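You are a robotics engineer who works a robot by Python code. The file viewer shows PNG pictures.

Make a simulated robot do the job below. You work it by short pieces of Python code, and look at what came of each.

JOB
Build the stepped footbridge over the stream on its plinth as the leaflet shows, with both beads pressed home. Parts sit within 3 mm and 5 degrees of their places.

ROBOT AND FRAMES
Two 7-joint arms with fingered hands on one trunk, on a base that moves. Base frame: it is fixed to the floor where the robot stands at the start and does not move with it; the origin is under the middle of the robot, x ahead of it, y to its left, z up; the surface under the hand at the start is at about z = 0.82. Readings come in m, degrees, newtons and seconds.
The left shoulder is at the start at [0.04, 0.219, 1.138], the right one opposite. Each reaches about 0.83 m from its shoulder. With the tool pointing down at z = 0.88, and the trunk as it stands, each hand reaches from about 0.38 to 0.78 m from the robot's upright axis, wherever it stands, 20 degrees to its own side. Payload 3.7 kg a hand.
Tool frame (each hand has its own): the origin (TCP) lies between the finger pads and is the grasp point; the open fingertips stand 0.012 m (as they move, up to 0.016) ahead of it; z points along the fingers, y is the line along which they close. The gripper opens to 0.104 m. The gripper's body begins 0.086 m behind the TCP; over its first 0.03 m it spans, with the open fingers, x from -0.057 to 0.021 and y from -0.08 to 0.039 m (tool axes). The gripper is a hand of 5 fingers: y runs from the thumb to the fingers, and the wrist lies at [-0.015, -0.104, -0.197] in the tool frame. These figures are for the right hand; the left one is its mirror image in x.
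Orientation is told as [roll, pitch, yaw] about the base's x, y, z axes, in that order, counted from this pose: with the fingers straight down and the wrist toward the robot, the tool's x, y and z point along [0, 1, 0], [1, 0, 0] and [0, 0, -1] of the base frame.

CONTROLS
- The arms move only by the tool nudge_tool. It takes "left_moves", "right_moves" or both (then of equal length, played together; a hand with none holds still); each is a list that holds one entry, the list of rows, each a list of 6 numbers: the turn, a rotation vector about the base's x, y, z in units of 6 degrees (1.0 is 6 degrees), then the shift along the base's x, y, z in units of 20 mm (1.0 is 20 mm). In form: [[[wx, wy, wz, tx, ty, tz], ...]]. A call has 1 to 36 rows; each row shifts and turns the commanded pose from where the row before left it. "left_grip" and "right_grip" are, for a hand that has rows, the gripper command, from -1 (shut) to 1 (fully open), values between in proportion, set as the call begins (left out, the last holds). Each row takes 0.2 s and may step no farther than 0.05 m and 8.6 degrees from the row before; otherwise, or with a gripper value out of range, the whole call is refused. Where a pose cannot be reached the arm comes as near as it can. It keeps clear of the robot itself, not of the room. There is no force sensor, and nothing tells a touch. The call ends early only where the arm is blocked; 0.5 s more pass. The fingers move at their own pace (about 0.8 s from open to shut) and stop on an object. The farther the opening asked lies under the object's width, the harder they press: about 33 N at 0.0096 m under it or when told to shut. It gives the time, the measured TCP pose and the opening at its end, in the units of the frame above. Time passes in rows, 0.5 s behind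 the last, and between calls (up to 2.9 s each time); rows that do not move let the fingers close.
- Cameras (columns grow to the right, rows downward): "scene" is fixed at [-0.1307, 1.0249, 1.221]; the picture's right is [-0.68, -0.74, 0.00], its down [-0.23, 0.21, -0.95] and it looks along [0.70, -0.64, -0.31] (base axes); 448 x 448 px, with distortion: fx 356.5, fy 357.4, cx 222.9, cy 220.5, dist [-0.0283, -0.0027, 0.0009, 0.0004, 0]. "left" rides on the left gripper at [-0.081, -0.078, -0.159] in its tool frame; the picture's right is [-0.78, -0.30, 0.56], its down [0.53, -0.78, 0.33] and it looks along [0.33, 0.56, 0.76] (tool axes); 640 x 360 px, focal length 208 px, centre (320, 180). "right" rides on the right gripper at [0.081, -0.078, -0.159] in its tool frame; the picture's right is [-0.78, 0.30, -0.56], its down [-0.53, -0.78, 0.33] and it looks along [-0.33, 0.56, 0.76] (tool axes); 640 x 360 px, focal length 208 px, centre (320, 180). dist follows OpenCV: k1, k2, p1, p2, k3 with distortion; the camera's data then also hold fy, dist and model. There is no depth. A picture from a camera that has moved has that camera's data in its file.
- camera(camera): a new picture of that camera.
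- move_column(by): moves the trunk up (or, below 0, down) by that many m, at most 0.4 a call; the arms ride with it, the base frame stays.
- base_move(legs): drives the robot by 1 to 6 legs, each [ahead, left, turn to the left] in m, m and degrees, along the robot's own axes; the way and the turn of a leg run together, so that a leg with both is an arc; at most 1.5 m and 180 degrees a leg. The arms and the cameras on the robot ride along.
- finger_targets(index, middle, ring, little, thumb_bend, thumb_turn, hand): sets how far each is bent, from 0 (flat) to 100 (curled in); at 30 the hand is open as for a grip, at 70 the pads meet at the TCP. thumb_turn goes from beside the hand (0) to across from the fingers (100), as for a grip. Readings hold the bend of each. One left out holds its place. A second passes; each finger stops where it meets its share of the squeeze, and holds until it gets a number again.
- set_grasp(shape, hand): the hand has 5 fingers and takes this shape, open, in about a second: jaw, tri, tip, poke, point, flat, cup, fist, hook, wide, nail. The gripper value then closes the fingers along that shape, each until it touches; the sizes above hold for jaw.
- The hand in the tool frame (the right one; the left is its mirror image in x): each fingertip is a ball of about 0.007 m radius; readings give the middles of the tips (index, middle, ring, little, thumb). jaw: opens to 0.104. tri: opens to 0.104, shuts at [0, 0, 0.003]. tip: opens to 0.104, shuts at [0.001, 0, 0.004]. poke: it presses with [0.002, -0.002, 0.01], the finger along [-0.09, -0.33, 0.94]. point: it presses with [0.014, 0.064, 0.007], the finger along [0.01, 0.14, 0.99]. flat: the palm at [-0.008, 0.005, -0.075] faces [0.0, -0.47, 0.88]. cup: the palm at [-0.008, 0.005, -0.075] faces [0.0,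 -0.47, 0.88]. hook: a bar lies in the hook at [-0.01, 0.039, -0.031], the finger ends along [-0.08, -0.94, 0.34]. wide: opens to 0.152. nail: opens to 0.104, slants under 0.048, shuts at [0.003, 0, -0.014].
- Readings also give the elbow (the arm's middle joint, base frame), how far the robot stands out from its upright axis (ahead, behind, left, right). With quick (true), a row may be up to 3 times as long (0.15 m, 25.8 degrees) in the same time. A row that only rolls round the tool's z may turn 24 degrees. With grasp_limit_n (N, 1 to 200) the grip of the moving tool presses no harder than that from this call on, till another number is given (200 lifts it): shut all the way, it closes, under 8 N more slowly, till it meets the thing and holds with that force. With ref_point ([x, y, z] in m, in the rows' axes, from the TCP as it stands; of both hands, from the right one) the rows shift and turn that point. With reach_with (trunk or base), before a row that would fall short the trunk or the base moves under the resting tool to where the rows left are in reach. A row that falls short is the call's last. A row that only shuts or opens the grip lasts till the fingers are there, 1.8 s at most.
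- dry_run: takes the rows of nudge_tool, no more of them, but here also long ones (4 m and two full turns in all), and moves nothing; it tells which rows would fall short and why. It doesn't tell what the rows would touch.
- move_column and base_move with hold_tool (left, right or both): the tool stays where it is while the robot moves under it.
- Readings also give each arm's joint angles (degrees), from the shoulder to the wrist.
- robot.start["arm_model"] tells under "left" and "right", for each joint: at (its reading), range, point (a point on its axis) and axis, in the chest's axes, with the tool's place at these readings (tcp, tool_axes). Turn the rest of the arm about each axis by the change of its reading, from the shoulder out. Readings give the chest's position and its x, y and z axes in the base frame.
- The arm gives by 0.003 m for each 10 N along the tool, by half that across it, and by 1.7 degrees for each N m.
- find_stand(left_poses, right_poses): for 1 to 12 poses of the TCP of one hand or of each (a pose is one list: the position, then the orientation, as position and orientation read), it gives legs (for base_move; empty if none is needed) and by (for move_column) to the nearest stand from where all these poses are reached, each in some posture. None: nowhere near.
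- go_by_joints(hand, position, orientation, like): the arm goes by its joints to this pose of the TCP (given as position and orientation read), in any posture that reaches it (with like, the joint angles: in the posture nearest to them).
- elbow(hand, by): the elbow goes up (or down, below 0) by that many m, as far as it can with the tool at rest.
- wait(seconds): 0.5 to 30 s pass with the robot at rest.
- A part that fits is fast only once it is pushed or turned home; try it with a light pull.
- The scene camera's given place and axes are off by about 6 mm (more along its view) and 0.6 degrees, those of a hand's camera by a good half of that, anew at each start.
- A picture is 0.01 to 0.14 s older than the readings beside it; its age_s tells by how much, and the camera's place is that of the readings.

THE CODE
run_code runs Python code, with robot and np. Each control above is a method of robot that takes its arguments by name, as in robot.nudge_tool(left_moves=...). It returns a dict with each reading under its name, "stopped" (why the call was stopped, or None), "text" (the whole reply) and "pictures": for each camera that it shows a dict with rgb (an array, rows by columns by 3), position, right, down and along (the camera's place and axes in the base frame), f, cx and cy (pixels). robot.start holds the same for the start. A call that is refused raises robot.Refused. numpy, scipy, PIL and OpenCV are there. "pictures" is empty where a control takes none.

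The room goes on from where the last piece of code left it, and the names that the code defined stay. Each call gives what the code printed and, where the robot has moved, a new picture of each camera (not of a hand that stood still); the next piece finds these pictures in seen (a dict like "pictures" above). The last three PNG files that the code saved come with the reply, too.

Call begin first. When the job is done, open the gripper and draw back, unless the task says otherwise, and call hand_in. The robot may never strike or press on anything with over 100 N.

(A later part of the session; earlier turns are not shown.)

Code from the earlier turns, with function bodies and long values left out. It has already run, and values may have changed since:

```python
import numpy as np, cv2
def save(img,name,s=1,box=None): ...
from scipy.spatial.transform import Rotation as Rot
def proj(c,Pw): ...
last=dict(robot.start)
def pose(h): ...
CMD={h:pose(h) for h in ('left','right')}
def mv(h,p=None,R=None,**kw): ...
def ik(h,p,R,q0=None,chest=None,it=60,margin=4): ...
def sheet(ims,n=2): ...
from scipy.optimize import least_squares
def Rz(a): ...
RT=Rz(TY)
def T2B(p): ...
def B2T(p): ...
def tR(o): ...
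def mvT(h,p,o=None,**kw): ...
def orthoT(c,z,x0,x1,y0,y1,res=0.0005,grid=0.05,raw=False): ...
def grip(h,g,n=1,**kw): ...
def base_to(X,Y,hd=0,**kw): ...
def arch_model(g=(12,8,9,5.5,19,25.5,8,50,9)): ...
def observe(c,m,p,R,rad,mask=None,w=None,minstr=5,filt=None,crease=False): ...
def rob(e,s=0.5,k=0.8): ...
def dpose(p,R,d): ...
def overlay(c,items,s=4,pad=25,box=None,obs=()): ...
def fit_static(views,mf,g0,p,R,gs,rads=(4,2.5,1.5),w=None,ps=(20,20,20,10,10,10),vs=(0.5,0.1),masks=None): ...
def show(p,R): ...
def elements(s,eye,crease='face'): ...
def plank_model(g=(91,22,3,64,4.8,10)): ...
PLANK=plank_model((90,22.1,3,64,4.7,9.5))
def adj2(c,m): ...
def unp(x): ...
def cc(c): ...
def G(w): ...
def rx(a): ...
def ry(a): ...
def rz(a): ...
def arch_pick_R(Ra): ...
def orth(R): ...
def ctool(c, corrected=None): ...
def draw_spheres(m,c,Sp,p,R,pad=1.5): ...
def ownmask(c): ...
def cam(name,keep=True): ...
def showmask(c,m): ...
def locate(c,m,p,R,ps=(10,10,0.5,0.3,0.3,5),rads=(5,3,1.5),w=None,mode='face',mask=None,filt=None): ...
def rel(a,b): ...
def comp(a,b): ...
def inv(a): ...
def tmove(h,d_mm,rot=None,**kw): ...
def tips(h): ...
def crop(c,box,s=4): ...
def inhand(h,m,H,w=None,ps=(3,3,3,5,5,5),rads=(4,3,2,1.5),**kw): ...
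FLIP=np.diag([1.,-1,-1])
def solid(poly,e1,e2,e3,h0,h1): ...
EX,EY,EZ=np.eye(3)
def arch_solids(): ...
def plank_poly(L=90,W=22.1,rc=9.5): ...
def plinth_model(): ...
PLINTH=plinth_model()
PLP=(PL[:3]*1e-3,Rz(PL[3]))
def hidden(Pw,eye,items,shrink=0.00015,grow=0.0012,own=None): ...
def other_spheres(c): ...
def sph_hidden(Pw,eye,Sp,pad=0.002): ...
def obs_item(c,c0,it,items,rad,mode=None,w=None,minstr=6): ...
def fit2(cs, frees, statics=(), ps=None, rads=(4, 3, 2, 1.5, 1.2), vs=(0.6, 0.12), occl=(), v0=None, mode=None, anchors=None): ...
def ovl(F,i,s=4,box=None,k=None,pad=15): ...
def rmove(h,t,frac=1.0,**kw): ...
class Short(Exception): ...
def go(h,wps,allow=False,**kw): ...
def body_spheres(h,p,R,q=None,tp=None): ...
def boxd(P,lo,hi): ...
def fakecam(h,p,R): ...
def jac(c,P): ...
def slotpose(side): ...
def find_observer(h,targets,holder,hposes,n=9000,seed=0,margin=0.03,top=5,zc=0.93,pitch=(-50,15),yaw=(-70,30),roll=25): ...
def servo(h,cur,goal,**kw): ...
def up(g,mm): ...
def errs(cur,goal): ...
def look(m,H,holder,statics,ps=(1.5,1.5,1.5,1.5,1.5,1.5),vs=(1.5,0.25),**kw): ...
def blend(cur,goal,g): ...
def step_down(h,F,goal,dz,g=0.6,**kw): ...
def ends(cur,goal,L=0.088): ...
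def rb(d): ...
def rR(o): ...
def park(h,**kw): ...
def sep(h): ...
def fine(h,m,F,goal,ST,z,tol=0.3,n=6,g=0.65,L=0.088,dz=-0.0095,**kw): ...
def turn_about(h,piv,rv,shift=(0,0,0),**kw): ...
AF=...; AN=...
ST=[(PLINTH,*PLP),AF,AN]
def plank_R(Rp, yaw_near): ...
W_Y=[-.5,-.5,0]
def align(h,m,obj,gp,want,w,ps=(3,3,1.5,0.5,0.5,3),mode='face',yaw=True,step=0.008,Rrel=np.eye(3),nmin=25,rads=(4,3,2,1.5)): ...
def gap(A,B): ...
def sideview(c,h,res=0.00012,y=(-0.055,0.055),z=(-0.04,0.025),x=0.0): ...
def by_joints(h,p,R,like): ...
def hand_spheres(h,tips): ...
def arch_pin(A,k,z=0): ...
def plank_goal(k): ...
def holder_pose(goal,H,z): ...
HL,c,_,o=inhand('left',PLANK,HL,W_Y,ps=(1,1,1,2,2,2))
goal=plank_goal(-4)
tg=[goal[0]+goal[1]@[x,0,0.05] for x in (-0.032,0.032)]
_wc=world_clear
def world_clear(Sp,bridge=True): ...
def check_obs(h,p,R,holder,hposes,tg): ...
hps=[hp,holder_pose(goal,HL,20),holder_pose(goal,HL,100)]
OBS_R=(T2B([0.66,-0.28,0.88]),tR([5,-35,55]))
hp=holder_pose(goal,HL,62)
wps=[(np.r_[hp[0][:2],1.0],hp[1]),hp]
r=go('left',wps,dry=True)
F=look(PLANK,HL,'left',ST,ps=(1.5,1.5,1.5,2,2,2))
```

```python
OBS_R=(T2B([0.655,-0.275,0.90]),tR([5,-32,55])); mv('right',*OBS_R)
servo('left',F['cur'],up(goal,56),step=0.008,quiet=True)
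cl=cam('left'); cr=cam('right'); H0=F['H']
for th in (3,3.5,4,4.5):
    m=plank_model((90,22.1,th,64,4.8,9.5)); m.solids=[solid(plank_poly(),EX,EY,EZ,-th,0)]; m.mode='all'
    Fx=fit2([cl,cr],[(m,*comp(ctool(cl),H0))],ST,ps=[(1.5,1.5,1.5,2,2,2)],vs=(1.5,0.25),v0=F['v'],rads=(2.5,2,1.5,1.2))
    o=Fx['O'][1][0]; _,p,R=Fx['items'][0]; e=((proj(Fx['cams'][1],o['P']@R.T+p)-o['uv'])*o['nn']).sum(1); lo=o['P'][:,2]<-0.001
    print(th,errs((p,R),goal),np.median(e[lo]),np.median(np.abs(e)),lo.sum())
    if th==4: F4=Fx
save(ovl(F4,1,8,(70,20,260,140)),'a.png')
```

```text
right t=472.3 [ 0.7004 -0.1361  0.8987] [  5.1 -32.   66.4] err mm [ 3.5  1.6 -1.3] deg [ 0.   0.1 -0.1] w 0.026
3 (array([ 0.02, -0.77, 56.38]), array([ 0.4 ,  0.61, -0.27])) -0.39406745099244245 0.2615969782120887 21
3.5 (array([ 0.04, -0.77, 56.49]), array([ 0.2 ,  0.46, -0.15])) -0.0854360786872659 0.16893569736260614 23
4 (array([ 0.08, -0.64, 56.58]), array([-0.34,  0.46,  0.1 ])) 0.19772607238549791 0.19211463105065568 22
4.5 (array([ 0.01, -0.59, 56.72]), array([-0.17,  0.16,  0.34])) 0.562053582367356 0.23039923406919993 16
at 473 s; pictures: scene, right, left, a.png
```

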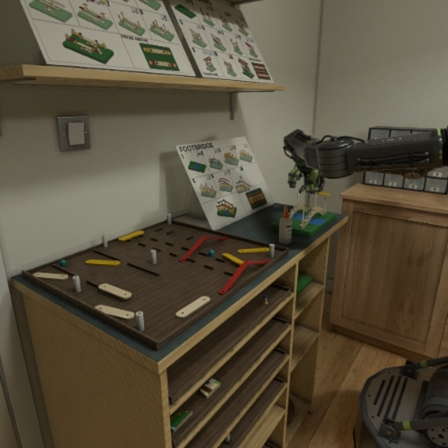

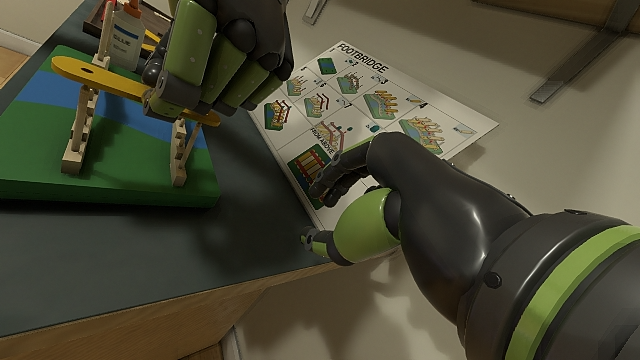

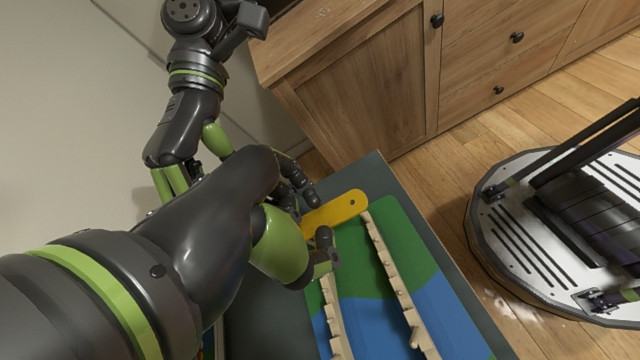

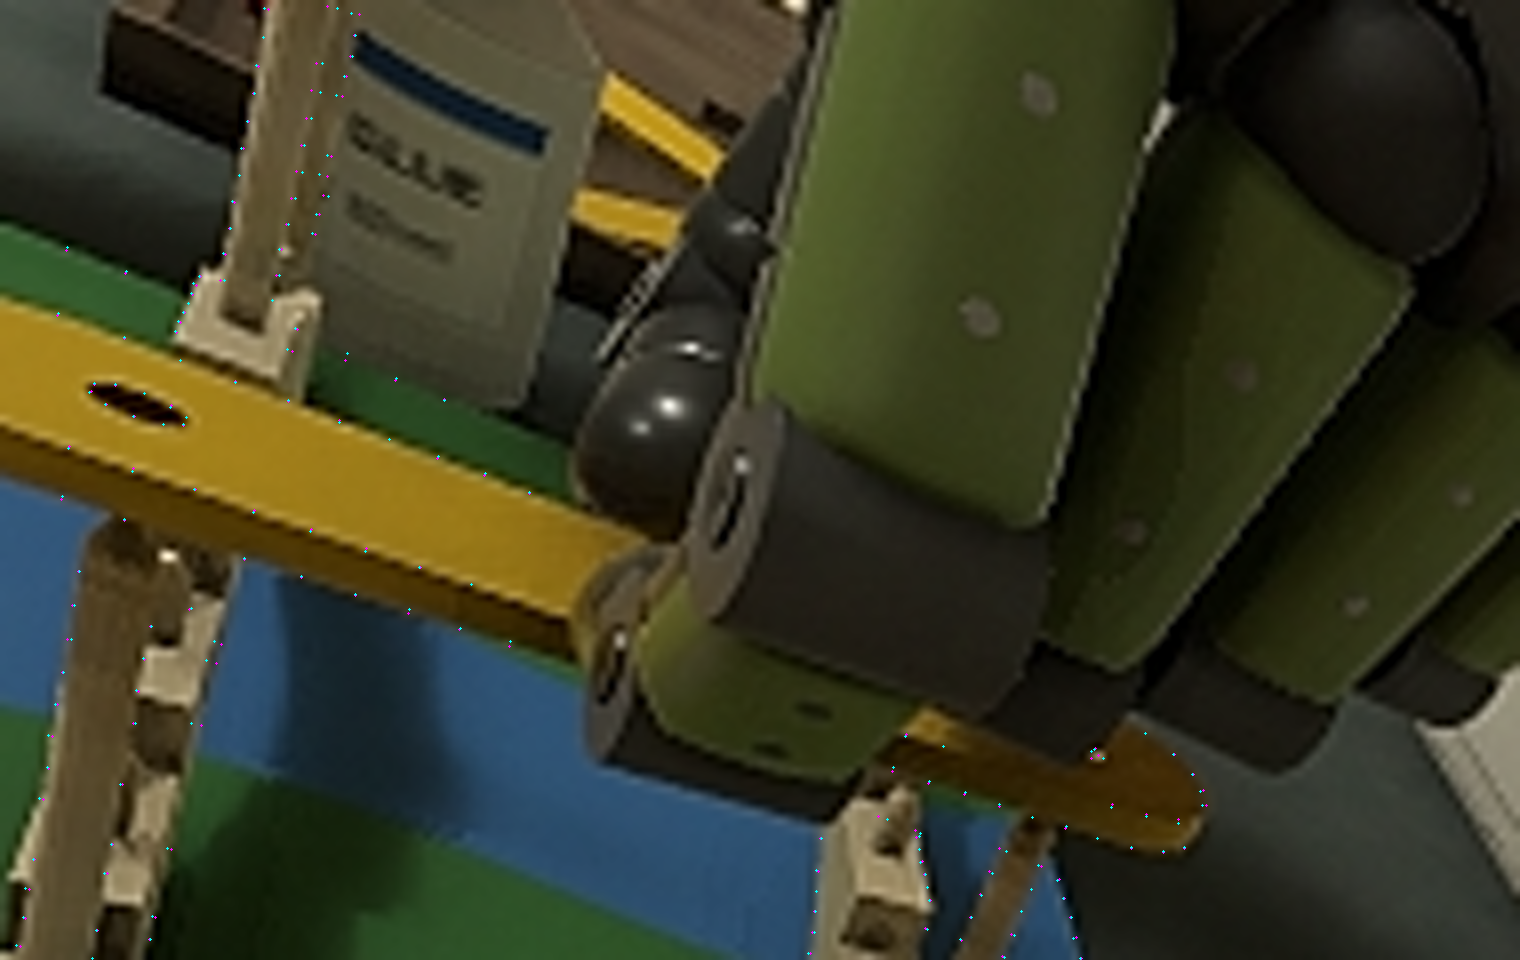

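```python
PLANK=plank_model((90,22.1,3.6,64,4.8,9.5)); PLANK.solids=[solid(plank_poly(),EX,EY,EZ,-3.6,0)]; PLANK.mode='all'
def look(m,H,holder,statics,ps=(1.5,1.5,1.5,1.5,1.5,1.5),vs=(1.5,0.25),verbose=True,**kw):
    cl=cam('left'); cr=cam('right'); cs=[cl,cr]; k=0 if holder=='left' else 1
    if statics:
        F0=fit2(cs,[],statics,ps=np.zeros((0,6)),vs=vs,rads=(4,3,2),occl=[(m,*comp(ctool(cs[k]),H))]); v0=F0['v']; tool=ctool(cs[k],F0['cams'][k])
    else: v0=None; tool=ctool(cs[k])
    kw.setdefault('rads',(3,2.5,2,1.5,1.2))
    F=fit2(cs,[(m,*comp(tool,H))],statics,ps=[ps],vs=vs,v0=v0,**kw); cur=F['items'][0][1:]
    H2=rel(ctool(cs[k],F['cams'][k]),cur); F['cur']=cur; F['H']=H2
    F['dH']=(np.round((H2[0]-H[0])*1000,1),np.round(Rot.from_matrix(H2[1]@H[1].T).as_rotvec(degrees=True),1))
    if verbose: print(' hand shift',*F['dH'],'e %.2f'%F['e'],[n[0] for n in F['n']])
    return F
PK=dict(L=0.032,dz=-0.0036)
def pends(F,goal,L=0.032,dz=-0.0036):
    t=rel(goal,F['cur']); return np.array([(t[0]+t[1]@[s*L,0,dz]-[s*L,0,dz])*1000 for s in (1,-1)])
def descend(h,m,F,goal,ST,z_end,dz=1.5,maxrot=2.5,g=0.0,L=0.032,dzz=-0.0036,slack=2.2,**kw):
    H0=F['H']; lag=0
    for k in range(30):
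        z0=pends(F,goal,L,dzz)[:,2].mean()
        if z0<z_end+0.4: return F,True
        d=min(dz,z0-z_end+0.2)
        if g: servo(h,F['cur'],up(blend(F['cur'],goal,g),errs(F['cur'],goal)[0][2]-d),quiet=True,step=0.002)
        else: mv(h,CMD[h][0]-[0,0,d*1e-3],quiet=True,step=0.002)
        F=look(m,F['H'],h,ST,verbose=False,**kw); e=pends(F,goal,L,dzz); lag=max(0,lag+d-(z0-e[:,2].mean()))
        rot=Rot.from_matrix(F['H'][1]@H0[1].T).as_rotvec(degrees=True)
        print('  ends',np.round(e,1).tolist(),'rot',errs(F['cur'],goal)[1],'slip',np.round((F['H'][0]-H0[0])*1000,1),np.round(rot,1),'lag %.1f'%lag)
        if np.abs(rot).max()>maxrot or lag>slack: return F,False
    return F,False
F=look(PLANK,F4 and rel(ctool(cl,F4['cams'][0]),F4['items'][0][1:]),'left',ST)
F,ok=fine('left',PLANK,F,goal,ST,51.8,tol=0.45,n=6,**PK); print(ok)
F,ok=descend('left',PLANK,F,goal,ST,44); print(ok)
save(sheet([ovl(F,0,5,(290,160,420,270)),ovl(F,1,5,(40,30,240,170))]),'a.png')
```

```text
hand shift [-0.   0.2  0.1] [0.5 0.1 0.2] e 0.16 [50, 75]
  ends [[0.06, -0.91, 56.31], [0.06, -0.72, 56.79]] rot [ 0.1   0.42 -0.17]
 hand shift [0.3 0.8 1.5] [0.6 0.  0. ] e 0.17 [49, 72]
  ends [[-0.48, 2.08, 50.93], [-0.48, 2.39, 51.15]] rot [ 0.45  0.19 -0.28]
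 hand shift [-0.2 -0.8 -1.3] [-0.6  0.  -0.1] e 0.16 [48, 77]
  ends [[0.08, -0.85, 52.34], [0.08, -0.85, 52.35]] rot [-0.31  0.01  0.  ]
 hand shift [-0.  0.  0.] [-0.   0.1 -0. ] e 0.16 [49, 77]
  ends [[-0.68, -0.41, 52.08], [-0.68, -0.91, 51.72]] rot [-0.02 -0.32  0.44]
 hand shift [ 0.1 -0.  -0.1] [ 0.1  0.1 -0.1] e 0.16 [48, 74]
  ends [[-0.21, -0.03, 51.37], [-0.21, -0.1, 51.24]] rot [ 0.05 -0.12  0.06]
True
  ends [[-0.1, -1.5, 50.2], [-0.1, -1.2, 50.2]] rot [ 0.01  0.01 -0.26] slip [-0.   0.1  0. ] [ 0.  -0.2  0.1] lag 0.4
  ends [[0.6, -0.9, 49.0], [0.6, -0.6, 48.5]] rot [-0.27 -0.47 -0.22] slip [-0.   0.1  0.2] [-0.2  0.3  0.1] lag 0.5
  ends [[0.6, -0.7, 47.6], [0.6, -0.7, 46.8]] rot [-0.23 -0.74 -0.02] slip [0.  0.1 0.2] [-0.2  0.6 -0. ] lag 0.4
  ends [[-0.1, -0.6, 46.7], [-0.1, -0.5, 46.0]] rot [-0.08 -0.63 -0.13] slip [0.1 0.2 0.3] [ 0.   0.5 -0. ] lag 1.0
  ends [[-0.1, 0.0, 44.5], [-0.1, 0.1, 43.8]] rot [-0.02 -0.67 -0.05] slip [0.1 0.2 0.4] [-0.   0.6 -0. ] lag 0.3
True
at 479 s; pictures: scene, left, a.png
```

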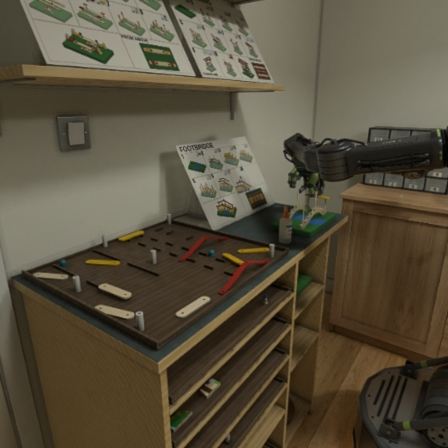

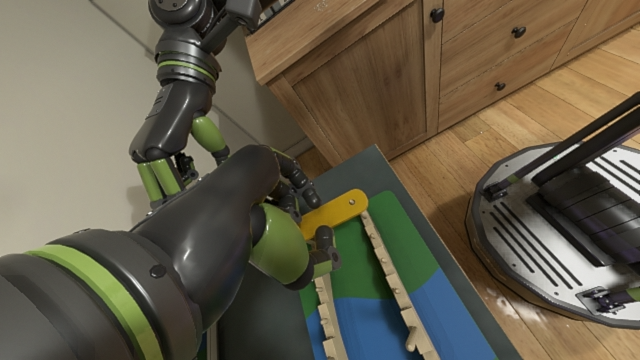

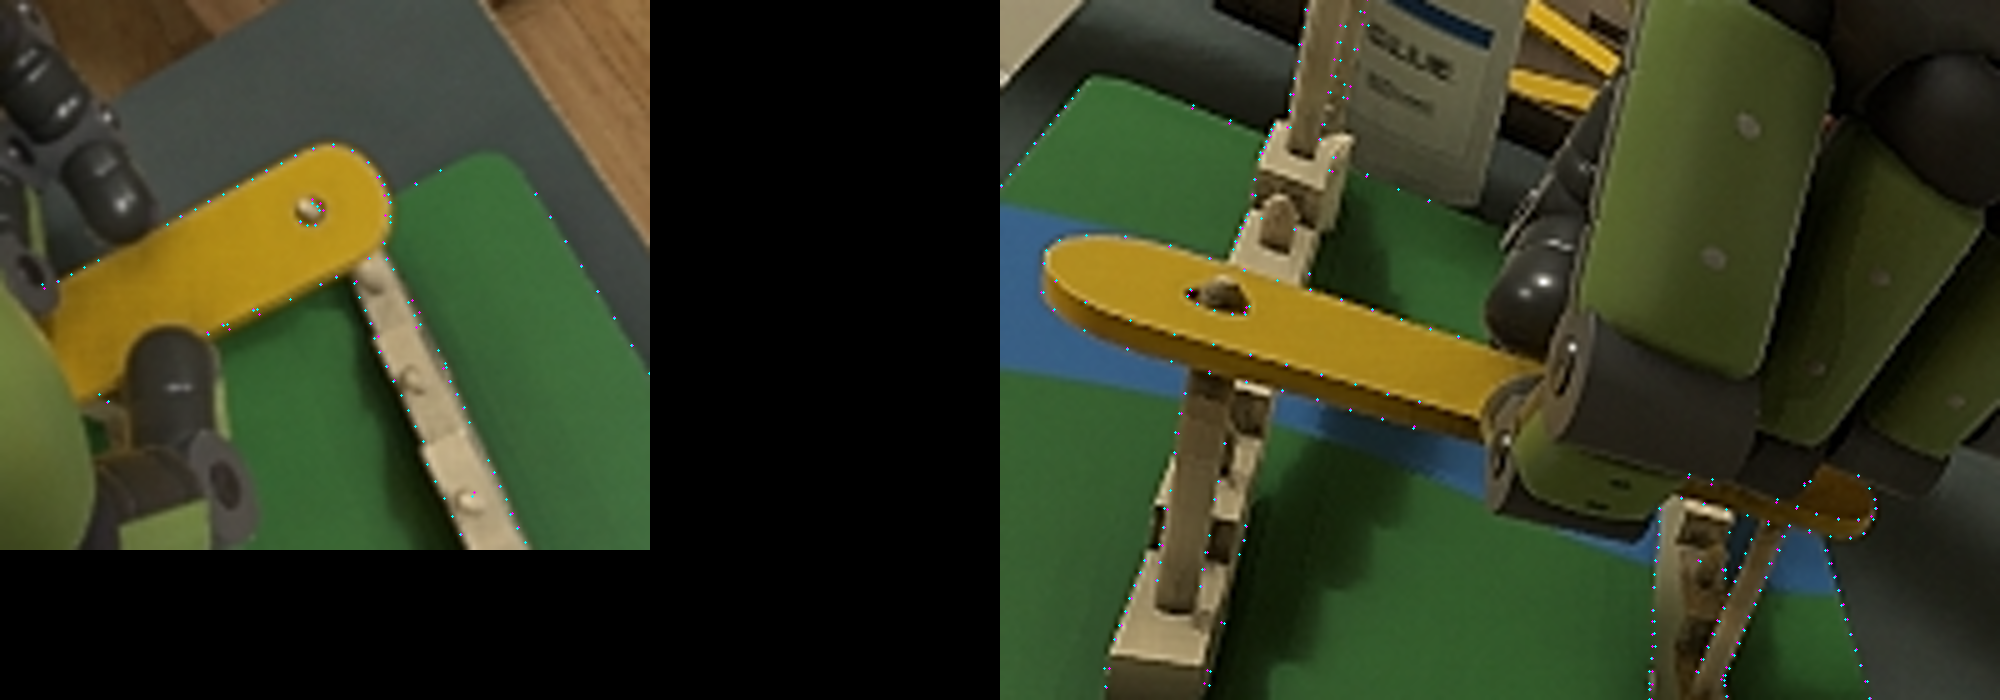

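```python
F,ok=descend('left',PLANK,F,goal,ST,29,dz=4,maxrot=3,slack=3); print(ok)
grip('left',G(0.028),n=3)
mv('left',CMD['left'][0]+[0,0,0.07],step=0.012)
def check(m,goal,ST,ps=(2,2,3,3,3,2),rads=(4,3,2,1.5,1.2)):
    cl=cam('left'); cr=cam('right'); cs=[cl,cr]
    F0=fit2(cs,[],ST,ps=np.zeros((0,6)),vs=(1.5,0.25),rads=(4,3,2),occl=[(m,*goal)])
    F=fit2(cs,[(m,*goal)],ST,ps=[ps],vs=(1.5,0.25),v0=F0['v'],rads=rads); F['cur']=F['items'][0][1:]
    print('check',errs(F['cur'],goal),'e %.2f'%F['e'],[n[0] for n in F['n']]); return F
F=check(PLANK,goal,ST)
save(sheet([ovl(F,0,4,(260,160,460,310)),ovl(F,1,4,(20,60,260,220))]),'a.png')
```

```text
ends [[0.4, -0.1, 40.3], [0.4, -0.1, 39.4]] rot [-0.2  -0.86  0.01] slip [-0.  -0.  -0.1] [-0.2  0.1  0. ] lag 0.0
  ends [[0.2, -0.1, 36.9], [0.2, -0.2, 35.7]] rot [-0.12 -1.09  0.05] slip [-0.1 -0.1 -0.2] [-0.1  0.4 -0. ] lag 0.4
  ends [[0.2, -0.7, 33.5], [0.2, -0.9, 31.1]] rot [-0.29 -2.07  0.21] slip [0.  0.1 0.4] [-0.2  1.4 -0.2] lag 0.5
  ends [[0.4, -0.5, 30.4], [0.5, -0.7, 28.7]] rot [-0.36 -1.54  0.16] slip [-0.1  0.1  0.4] [-0.3  0.9 -0.1] lag 1.2
  ends [[-0.1, -0.3, 29.4], [-0.1, -0.6, 27.8]] rot [-0.54 -1.39  0.24] slip [-0.   0.   0.2] [-0.4  0.9 -0.2] lag 1.0
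True
left t=485.8 [ 0.5629 -0.0712  0.9448] [ -9.4   0.3 -79.1] err mm [-1.4  3.7  0. ] deg [ 0.1 -0.  -0.1] w 0.0282
check (array([ 0.36, -0.35,  0.32]), array([0.19, 0.07, 0.01])) e 0.19 [71, 103]
at 486 s; pictures: scene, left, a.png
```

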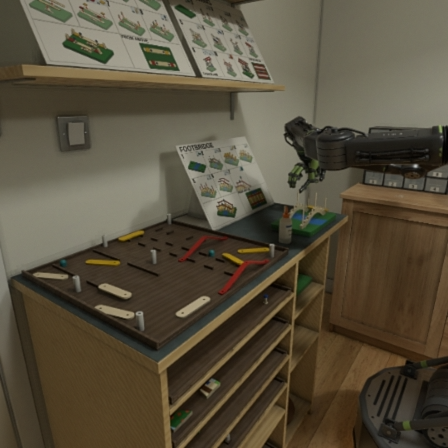

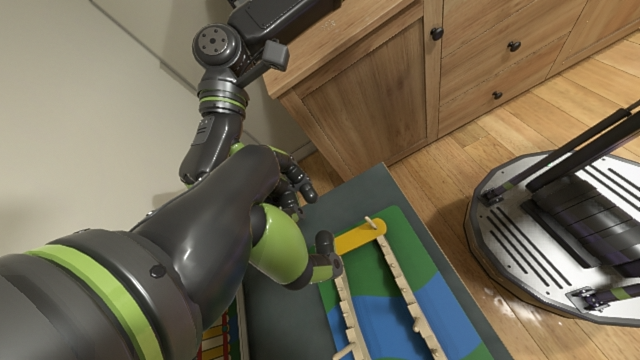

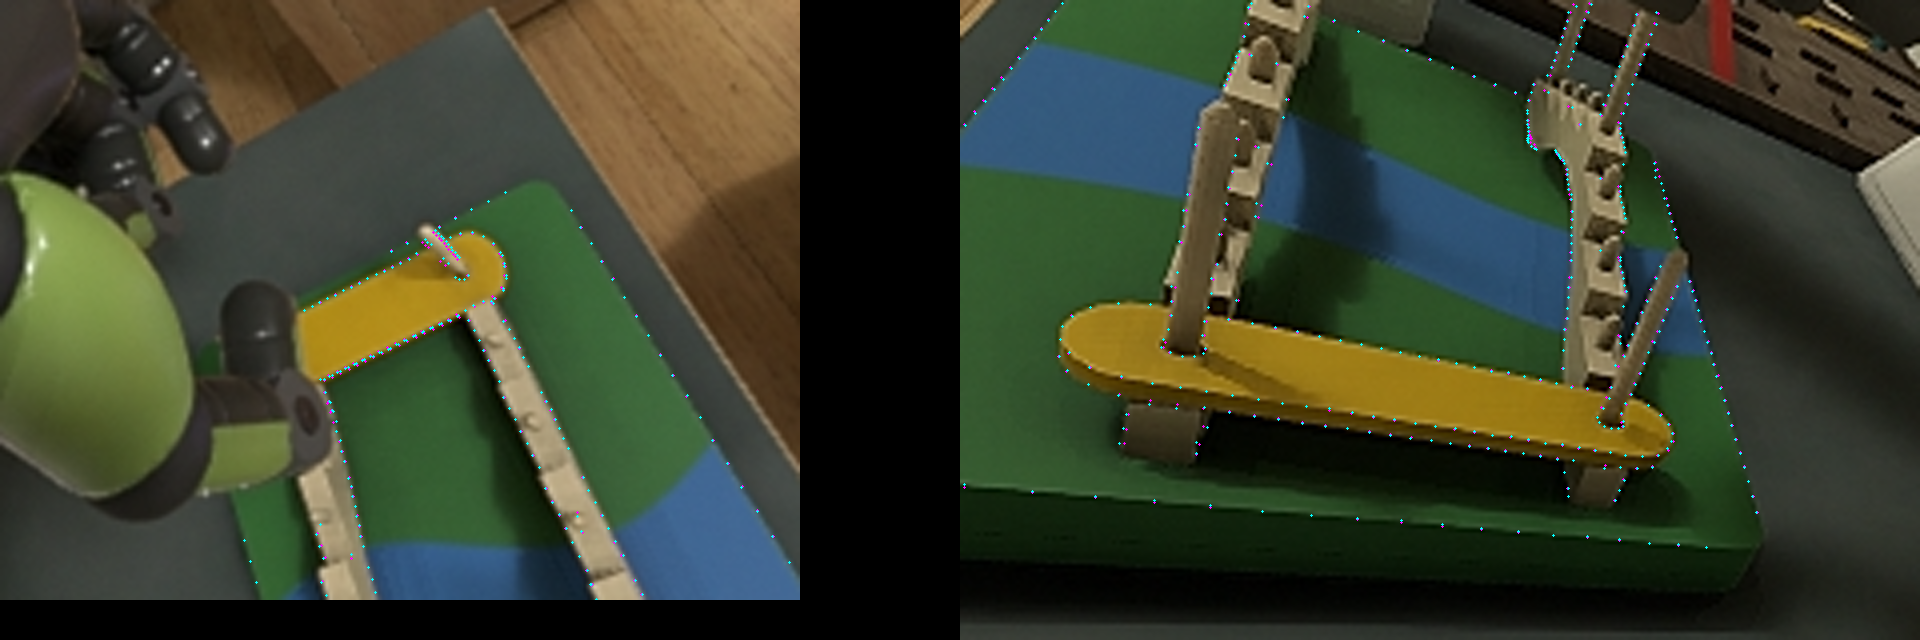

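```python
PLACED={-4:F['items'][0]}
def statics(): return [(PLINTH,*PLP),AF,AN]+list(PLACED.values())
def find_plank(c,xy,z=0.8297,rad=0.07):
    res=0.0005; x0,x1,y0,y1=xy[0]-rad,xy[0]+rad,xy[1]-rad,xy[1]+rad
    im=orthoT(c,z,x0,x1,y0,y1,res,grid=0).astype(int); g=im[...,1]; m=((g>0.55*np.percentile(g,97))&(im[...,0]>g)&(g>im[...,2]*1.1)&(g>0.7*im[...,0])).astype(np.uint8)
    m=cv2.morphologyEx(m,cv2.MORPH_OPEN,np.ones((7,7),np.uint8)); best=None
    for k in cv2.findContours(m,cv2.RETR_EXTERNAL,cv2.CHAIN_APPROX_NONE)[0]:
        (u,v),(a,b),an=cv2.minAreaRect(k)
        if a<b: a,b,an=b,a,an+90
        if abs(a*res-0.09)<0.01 and abs(b*res-0.023)<0.007:
            d=np.array([-np.sin(np.radians(an)),-np.cos(np.radians(an))]); p=np.array([x1-v*res,y1-u*res,z]); dist=np.linalg.norm(p[:2]-xy)
            if best is None or dist<best[0]: best=(dist,p,np.degrees(np.arctan2(d[1],d[0])))
    if best is None: raise Short('no plank seen')
    return T2B(best[1]),RT@Rz(best[2])
def nail_down(h,obj,w,gx=0.0,zc=-10.8,pre=1.5,tilt=0.3):
    sg=-1 if h=='left' else 1; kw=dict(Rrel=FLIP,mode='face'); gp=np.array([gx*1e-3,0,0])
    obj,c,o,t=align(h,PLANK,obj,gp,[2.5*sg,-0.6,2],w,ps=(5,5,0.7,tilt,tilt,3),**kw)
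    obj,c,o,t=align(h,PLANK,obj,gp,[2.5*sg,-0.6,zc+2.5],w,ps=(3,3,1,tilt,tilt,3),step=0.005,**kw)
    obj,c,o,t=align(h,PLANK,obj,gp,[2.5*sg,-0.6,zc-pre],w,ps=(3,3,1,tilt,tilt,3),step=0.003,**kw)
    obj,c,o,t=align(h,PLANK,obj,gp,None,w,ps=(3,3,1,tilt,tilt,3),**kw); print(' cmd z',round(CMD[h][0][2],4),'read',pose(h)[0][2],round(ctool(c)[0][2],4))
    return obj,c,t
def nail_close(h,obj,w,lift=24):
    r=grip(h,-1,n=4,grasp_limit_n=5); print(' closed',r[h+'_gripper_width'],'sep %.1f'%sep(h))
    c=cam(h); p1,R1,o=locate(c,PLANK,*obj,ps=(3,3,2,3,3,5),w=w); H=rel(ctool(c),(p1,R1))
    if sep(h)<28: raise Short('tips rode over')
    mv(h,CMD[h][0]+[0,0,lift*1e-3],step=0.008,quiet=True); print(' lifted sep %.1f'%sep(h))
    if sep(h)<27: raise Short('lost')
    H,c,cur,o=inhand(h,PLANK,H,w,ps=(2,2,2,4,8,4),rads=(6,5,4,3,2,1.5)); save(overlay(cc(c),[(PLANK,*cur)],5,obs=[o]),'a.png'); return H
go('left',[(CMD['left'][0]+[0,0,0.07],None),(T2B([0.56,0.27,1.0]),tR([0,0,-45])),(T2B([0.57,0.27,0.94]),None)])
grip('left',G(0.030),n=2,grasp_limit_n=200)
c=cam('left'); save(orthoT(c,0.8297,0.46,0.68,0.15,0.40,0.0003,0.02),'b.png')
p1,R1=find_plank(c,[0.553,0.224]); p1,R1,o=locate(c,PLANK,p1,R1,ps=(5,5,0.7,0.3,0.3,4),w=W_Y); print(show(p1,R1),o['e'],o['n'])
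```

```text
left t=490.1 [0.5056 0.3801 0.9412] [  0.   -0.1 -33.5] err mm [1.5 1.  1.2] deg [-0.1 -0.1 -0.1] w 0.0282
(array([552.4, 226.6, 829.9]), array([   0.1,   -0. , -134.1])) 0.169775452887663 86
at 491 s; pictures: scene, left, b.png
```

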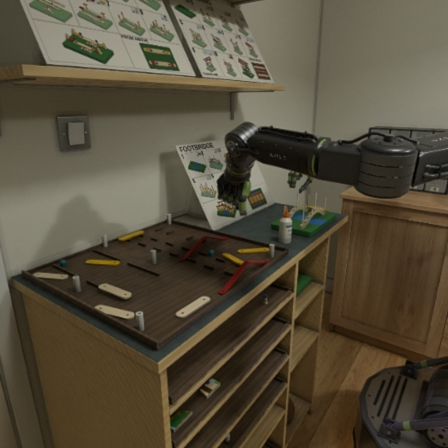

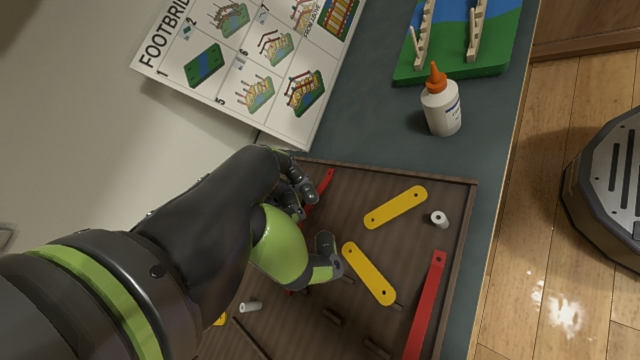

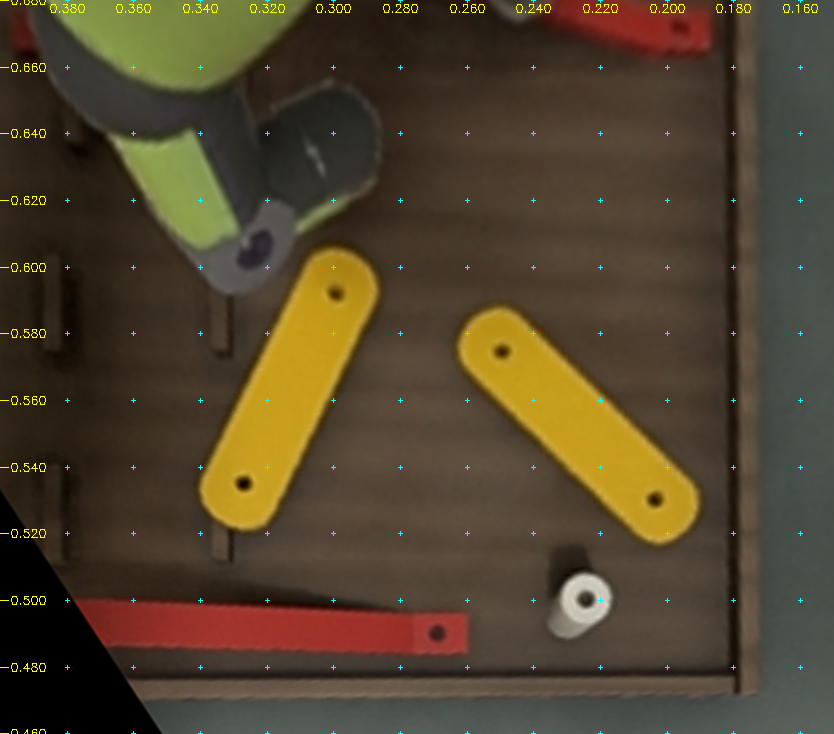

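```python
Rg,R1=plank_R(R1,-45)
go('left',[(np.r_[p1[:2],0.90],Rg),(np.r_[p1[:2],0.86],Rg)],step=0.02)
obj,c,t=nail_down('left',(p1,R1),W_Y)
assert t[0][2]<-0.0098
HL=nail_close('left',obj,W_Y)
```

```text
left t=492.3 [0.4937 0.3357 0.861 ] [ -0.1  -0.1 -32.4] err mm [-1.8  2.7  1. ] deg [-0.1 -0.   0.1] w 0.0287
 seen [-2.7  1.7 30.6] ang 0.1 e 0.10 n 64
 seen [-3.1 -1.6  3.8] ang 0.2 e 0.09 n 53
 seen [-2.3 -1.  -8.8] ang -0.5 e 0.09 n 50
 seen [ -2.2  -0.6 -11.2] ang 0.2 e 0.07 n 51
 cmd z 0.8157 read 0.8183 0.8187
 closed 0.0184 sep 32.8
 lifted sep 33.7
in hand [ -3.2  -0.4 -10.1] shift [-0.9 -0.2  1.2] rot [0.6 6.4 0.7] e 0.11 n 42
at 498 s; pictures: scene, left, a.png
```

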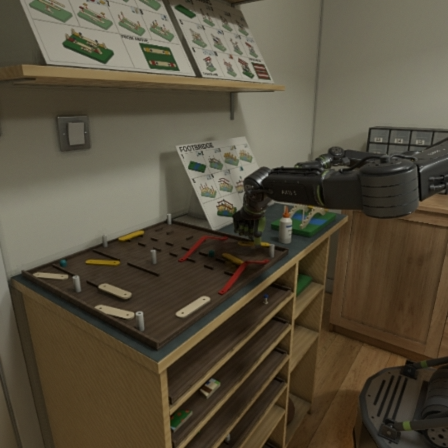

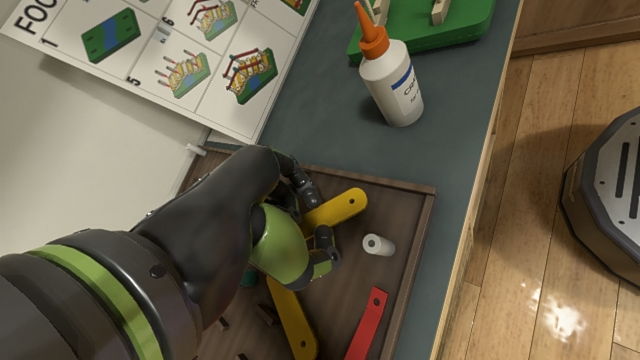

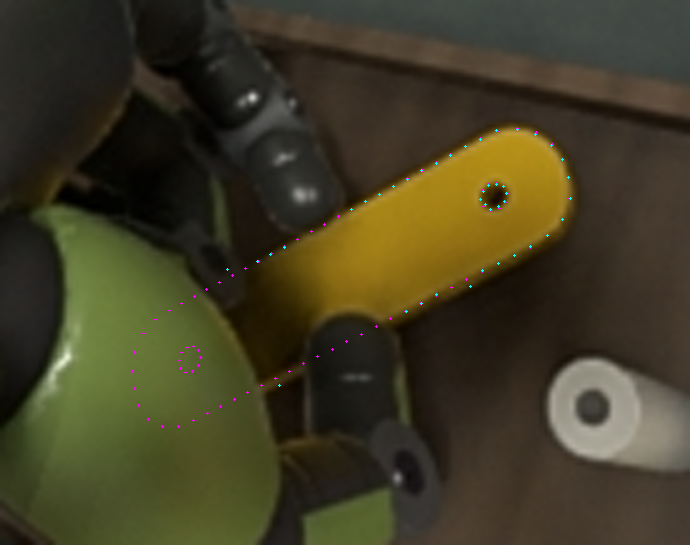

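```python
mv('left',CMD['left'][0]+[0,0,0.145],step=0.012)
goal=plank_goal(4); hp=holder_pose(goal,HL,52); hps=[hp,holder_pose(goal,HL,25),holder_pose(goal,HL,130)]
tg=[goal[0]+goal[1]@[x,0,0.05] for x in (-0.032,0.032)]
print(world_clear(body_spheres('left',*holder_pose(goal,HL,28),ik('left',*hp)[0])))
ob=find_observer('right',tg,'left',hps,n=25000,top=8,zc=0.93,yaw=(-100,20),pitch=(-50,15),margin=0.025)
```

```text
left t=500.8 [0.4958 0.3336 0.9862] [ -0.3  -0.1 -32.4] err mm [-0.1  1.6  1.5] deg [-0.3  0.1 -0.1] w 0.0172
{'table': np.float64(0.059021383378660426), 'tray': np.float64(0.11492872461410601), 'bottle': np.float64(0.01510196598041848), 'bridge': np.float64(-0.056238710769615514), 'leaflet': np.float64(0.1779275398776755), 'wall': np.float64(0.31197992269188374), 'shelf': np.float64(0.13424955832355662), 'scenecam': np.float64(0.6970996680480288), 'cabinet': np.float64(0.668857539561418), 'drawers': np.float64(0.751810234032247)}
1.07 [ 0.658 -0.227  0.949] [  3. -15.  44.] [ 73.  35. -65.  76.  83. -50. -10.] cam [ 0.523 -0.256  1.086]
1.12 [ 0.588 -0.122  0.995] [ 16. -49.  13.] [ 27.  11. -30. 114.   4. -45.  30.] cam [ 0.401 -0.13   1.051]
1.13 [ 0.617 -0.267  0.889] [ 21. -31.  25.] [ 49.  49. -57.  91.  87. -20.  -5.] cam [ 0.465 -0.317  1.001]
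1.14 [ 0.571 -0.294  0.931] [16. -5. 24.] [ 67.  52. -63.  98.  78. -55.  21.] cam [ 0.471 -0.301  1.099]
1.14 [ 0.654 -0.222  0.922] [  9. -44.  42.] [ 46.  36. -45.  81. 106. -26. -46.] cam [ 0.486 -0.295  0.99 ]
1.15 [ 0.44  -0.207  0.99 ] [ -6. -14. -15.] [ 111.   22. -104.  130.   60. -104.  119.] cam [ 0.358 -0.084  1.118]
1.15 [ 0.556 -0.162  1.022] [ 20. -49.   0.] [ 23.  11. -29. 126.  -8. -56.  37.] cam [ 0.371 -0.141  1.079]
1.15 [ 0.538 -0.224  1.017] [ 24. -41.  -3.] [ 26.  29. -27. 132.   7. -63.  50.] cam [ 0.362 -0.205  1.1  ]
at 501 s; pictures: scene, left
```

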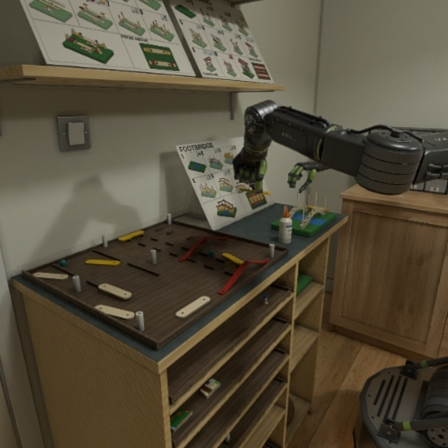

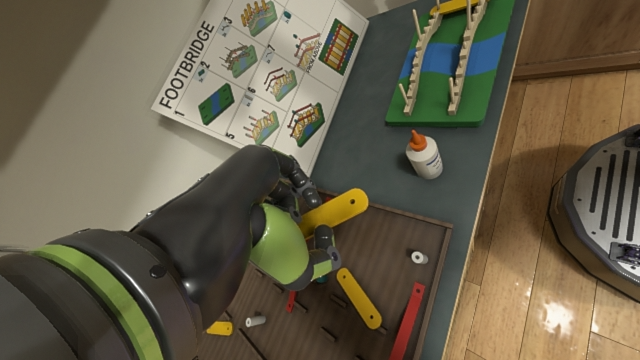

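```python
OBS2=(T2B([0.665,-0.19,0.945]),tR([8,-42,42])); check_obs('right',*OBS2,'left',hps,tg)
mv('right',*OBS2,step=0.02)
def hover(h,m,H,goal,z,zs=0.99,ps=(1.5,1.5,1.5,2,3,2)):
    hp=holder_pose(goal,H,z); wps=[(np.r_[hp[0][:2],max(zs,hp[0][2])],hp[1]),hp]
    go(h,wps,step=0.015,ang=6)
    F=look(m,H,h,statics(),ps=ps); F=look(m,F['H'],h,statics(),ps=ps); print(errs(F['cur'],goal)); return F
F=hover('left',PLANK,HL,goal,60); ST=statics()
def both(F,s=5,pad=22,k=[0]): return sheet([ovl(F,0,s,k=k,pad=pad),ovl(F,1,s,k=k,pad=pad)])
save(both(F),'a.png')
```

```text
[ 54.  34. -52.  81.  96. -24. -32.] 0.0 cam [ 0.499 -0.261  1.018] bridge 0.019 gap 0.154 uv [[4.0, 100.0], [118.0, 127.0]] hid [False False]
right t=503.1 [ 0.689  -0.0497  0.9444] [  7.8 -41.9  53.7] err mm [-0.6  2.7 -0.6] deg [-0.2 -0.1 -0. ] w 0.026
left t=507.8 [0.5274 0.117  0.9106] [ -7.   -0.4 -78.3] err mm [-0.1  1.1  3.5] deg [-0.1  0.2  0. ] w 0.017
 hand shift [ 0.1 -0.7 -0.1] [0.1 3.3 1.4] e 0.18 [47, 46]
 hand shift [ 0.1  0.  -0. ] [ 0.1  0.1 -0. ] e 0.18 [47, 47]
(array([ 2.04,  1.76, 62.89]), array([-0.01, -2.97, -1.13]))
at 508 s; pictures: scene, right, left, a.png
```

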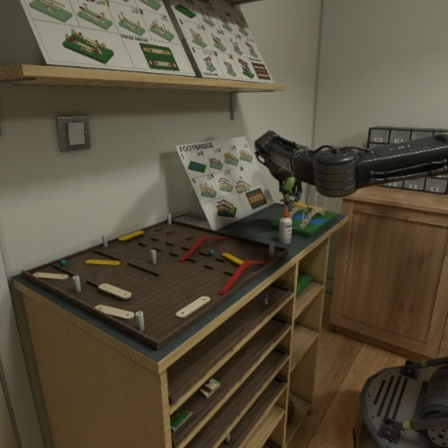

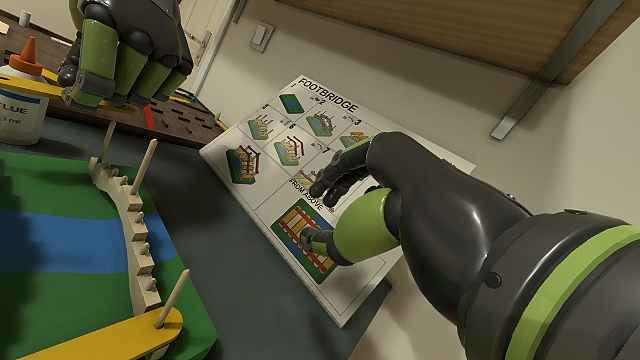

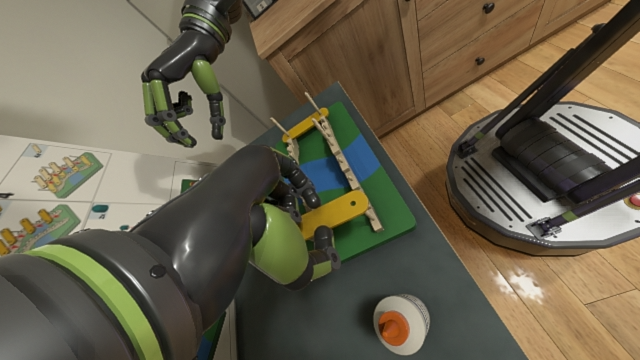

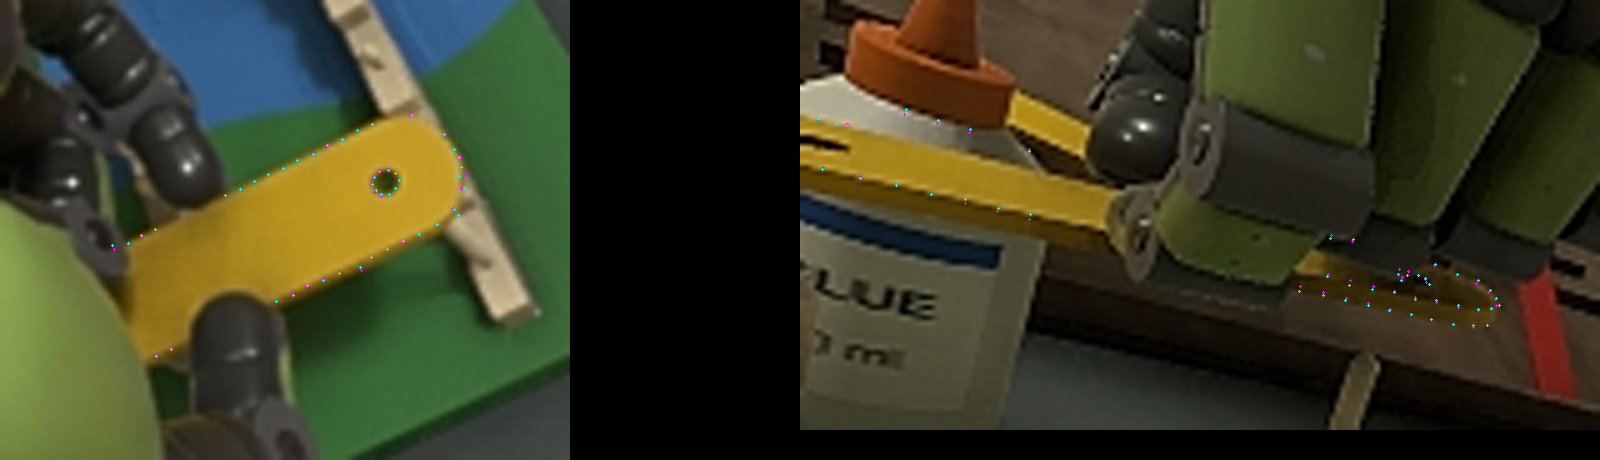

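```python
OBS2=(T2B([0.655,-0.175,0.95]),tR([4,-38,56])); check_obs('right',*OBS2,'left',hps,tg)
mv('right',*OBS2,step=0.02)
F=look(PLANK,F['H'],'left',ST,ps=(1.5,1.5,1.5,2,3,2)); print(errs(F['cur'],goal),F['v'])
def wire(F,i,s=6,pad=15,k=0):
    c=F['cams'][i]; m,p,R=F['items'][k]; P_=m.elements(R.T@(c['position']-p),getattr(m,'mode','sil'))[0]; uv=proj(c,P_@R.T+p)
    x0,y0=np.clip(uv.min(0)-pad,0,[600,320]).astype(int); x1,y1=np.clip(uv.max(0)+pad,30,[640,360]).astype(int)
    im=crop(c,(x0,y0,x1,y1),s); f=lambda uv:tuple(np.round(((uv-[x0,y0])+0.5)*s-0.5).astype(int).tolist())
    for q in uv: cv2.circle(im,f(q),1,(255,0,255),-1)
    for q in F['O'][i][k]['uv']: cv2.circle(im,f(q),1,(0,255,255),-1)
    return im
save(sheet([wire(F,0),wire(F,1)]),'a.png')
```

```text
[ 57.  31. -50.  74. 106. -39. -47.] 0.0 cam [ 0.506 -0.271  1.032] bridge 0.016 gap 0.133 uv [[99.0, 105.0], [174.0, 130.0]] hid [False False]
right t=508.7 [ 0.6775 -0.0389  0.9493] [  4.  -37.8  67.7] err mm [ 0.7  0.8 -0.7] deg [-0.2  0.1  0.1] w 0.026
 hand shift [-0.4 -0.5 -0.8] [-1.2  2.8 -1.4] e 0.18 [48, 53]
(array([ 2.51,  2.03, 63.92]), array([-0.96, -5.84,  0.39])) [[-1.8023 -0.2671  0.7216  0.0514  0.056  -0.2839]
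 [ 0.379  -0.164   0.2777 -0.1699  0.2701  0.2557]]
at 509 s; pictures: scene, right, a.png
```

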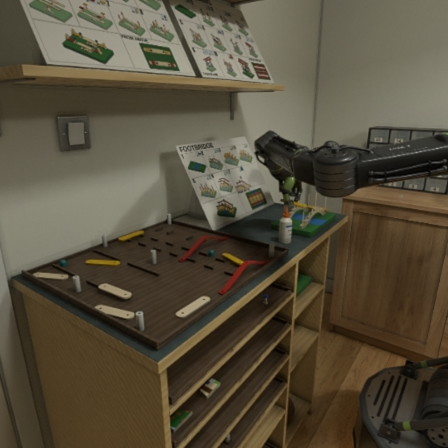

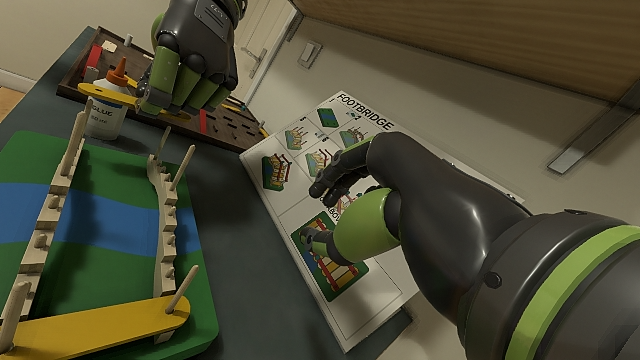

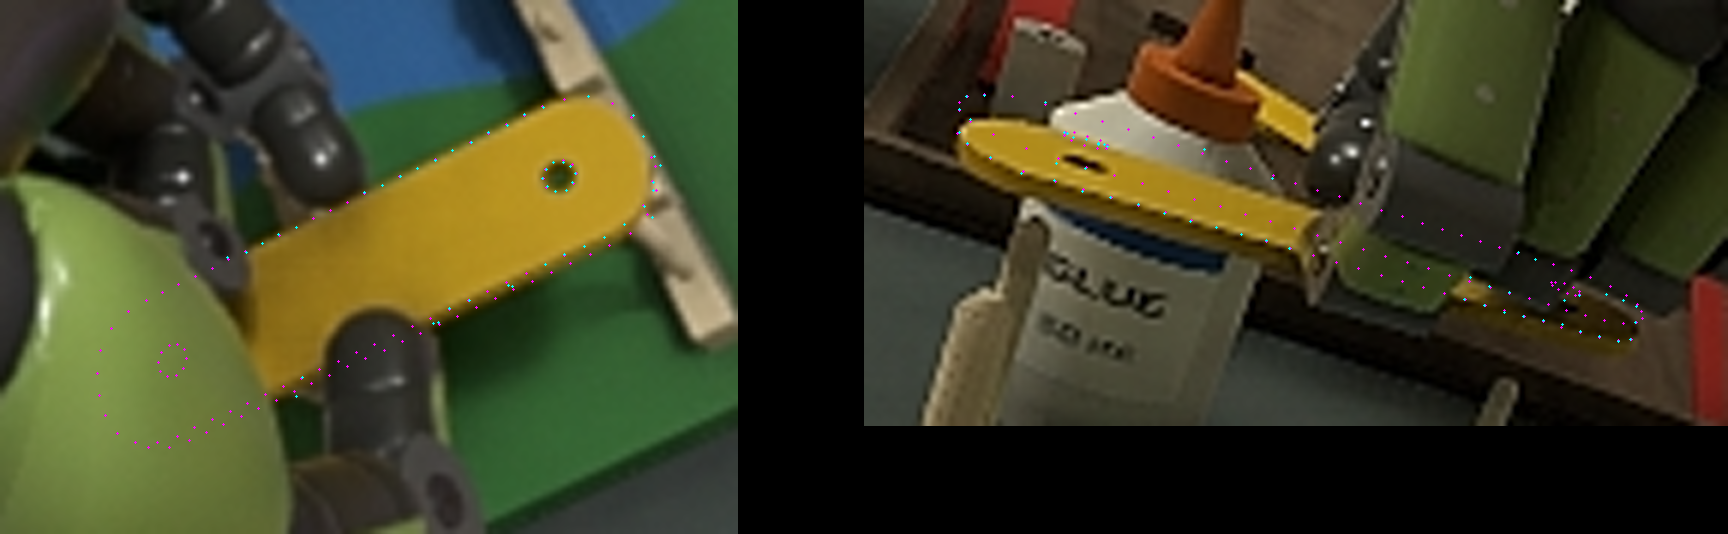

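```python
def f_yellow(im):
    R,Gc,B=im[...,0],im[...,1],im[...,2]; return np.clip(((np.minimum(R,1.25*Gc)-B)/(R+Gc+B+15)-0.23)/0.14,0,1)*100
def f_red(im):
    R,Gc,B=im[...,0],im[...,1],im[...,2]; return np.clip(((R-1.0*Gc-np.maximum(Gc-B,0)*1.0)/(R+Gc+B+15)-0.10)/0.2,0,1)*100
def f_teal(im):
    R,Gc,B=im[...,0],im[...,1],im[...,2]; return np.clip(((np.minimum(Gc,B*1.1)-R-np.maximum(B-Gc*1.15,0)*2)/(R+Gc+B+15)-0.08)/0.14,0,1)*100
def colour_stage(F,cs,m,feat,ps,rads=(7,6,5,4,3,2)):
    # F: fit with cameras anchored; refit item 0 on its colour silhouette only
    its=F['items']; p,R=its[0][1:]; d=np.zeros(6); cams=[]
    for cm in F['cams']:
        q=dict(cm); q['f32']=feat(cm['rgb'].astype(np.float32))[...,None]; cams.append(q)
    for rad in rads:
        it=(m,*dpose(p,R,d)); O=[obs_item(cm,c0,it,[it]+its[1:],rad,mode='sil',w=[-1],minstr=15) for cm,c0 in zip(cams,cs)]
        for o in O:
            k=o['tg']!=2
            for key in ('P','uv','nn','tg'): o[key]=o[key][k]
        def res(d):
            pp,RR=dpose(p,R,d); return np.concatenate([rob(((proj(cm,o['P']@RR.T+pp)-o['uv'])*o['nn']).sum(1),s=max(0.6,rad/4)) for cm,o in zip(cams,O) if len(o['P'])]+[d/np.array(ps)])
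        d=least_squares(res,d).x
    return dpose(p,R,d)
def look(m,H,holder,statics,ps=(1.5,1.5,1.5,1.5,1.5,1.5),vs=(1.5,0.25),verbose=True,feat=None,**kw):
    cl=cam('left'); cr=cam('right'); cs=[cl,cr]; k=0 if holder=='left' else 1
    F0=fit2(cs,[],statics,ps=np.zeros((0,6)),vs=vs,rads=(4,3,2),occl=[(m,*comp(ctool(cs[k]),H))]) if statics else dict(v=np.zeros((2,6)),cams=[cc(c) for c in cs])
    cur=comp(ctool(cs[k],F0['cams'][k]),H)
    if feat is not None:
        cur=colour_stage(dict(items=[(m,*cur)]+list(statics),cams=F0['cams']),cs,m,feat,np.array(ps)*2); kw.setdefault('rads',(1.8,1.5,1.2,1.2))
    kw.setdefault('rads',(2,1.8,1.5,1.2))
    F=fit2(cs,[(m,*cur)],statics,ps=[ps],vs=vs,v0=F0['v'],**kw); cur=F['items'][0][1:]
    H2=rel(ctool(cs[k],F['cams'][k]),cur); F['cur']=cur; F['H']=H2
    F['dH']=(np.round((H2[0]-H[0])*1000,1),np.round(Rot.from_matrix(H2[1]@H[1].T).as_rotvec(degrees=True),1))
    if verbose: print(' hand shift',*F['dH'],'e %.2f'%F['e'],[n[0] for n in F['n']])
    return F
F=look(PLANK,F['H'],'left',ST,ps=(2,2,2,3,3,2),feat=f_yellow); print(errs(F['cur'],goal),F['H'][0]*1000,Rot.from_matrix(F['H'][1]@FLIP).as_rotvec(degrees=True))
save(sheet([wire(F,0),wire(F,1)]),'a.png')
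```

```text
hand shift [1.  1.4 2.8] [-0.5  0.3  0. ] e 0.18 [45, 78]
(array([ 3.15,  0.62, 60.83]), array([-1.52, -6.1 ,  0.44])) [-2.5203 -0.2516 -8.2152] [-1.0319 13.2485  0.2098]
at 509 s; pictures: a.png
```

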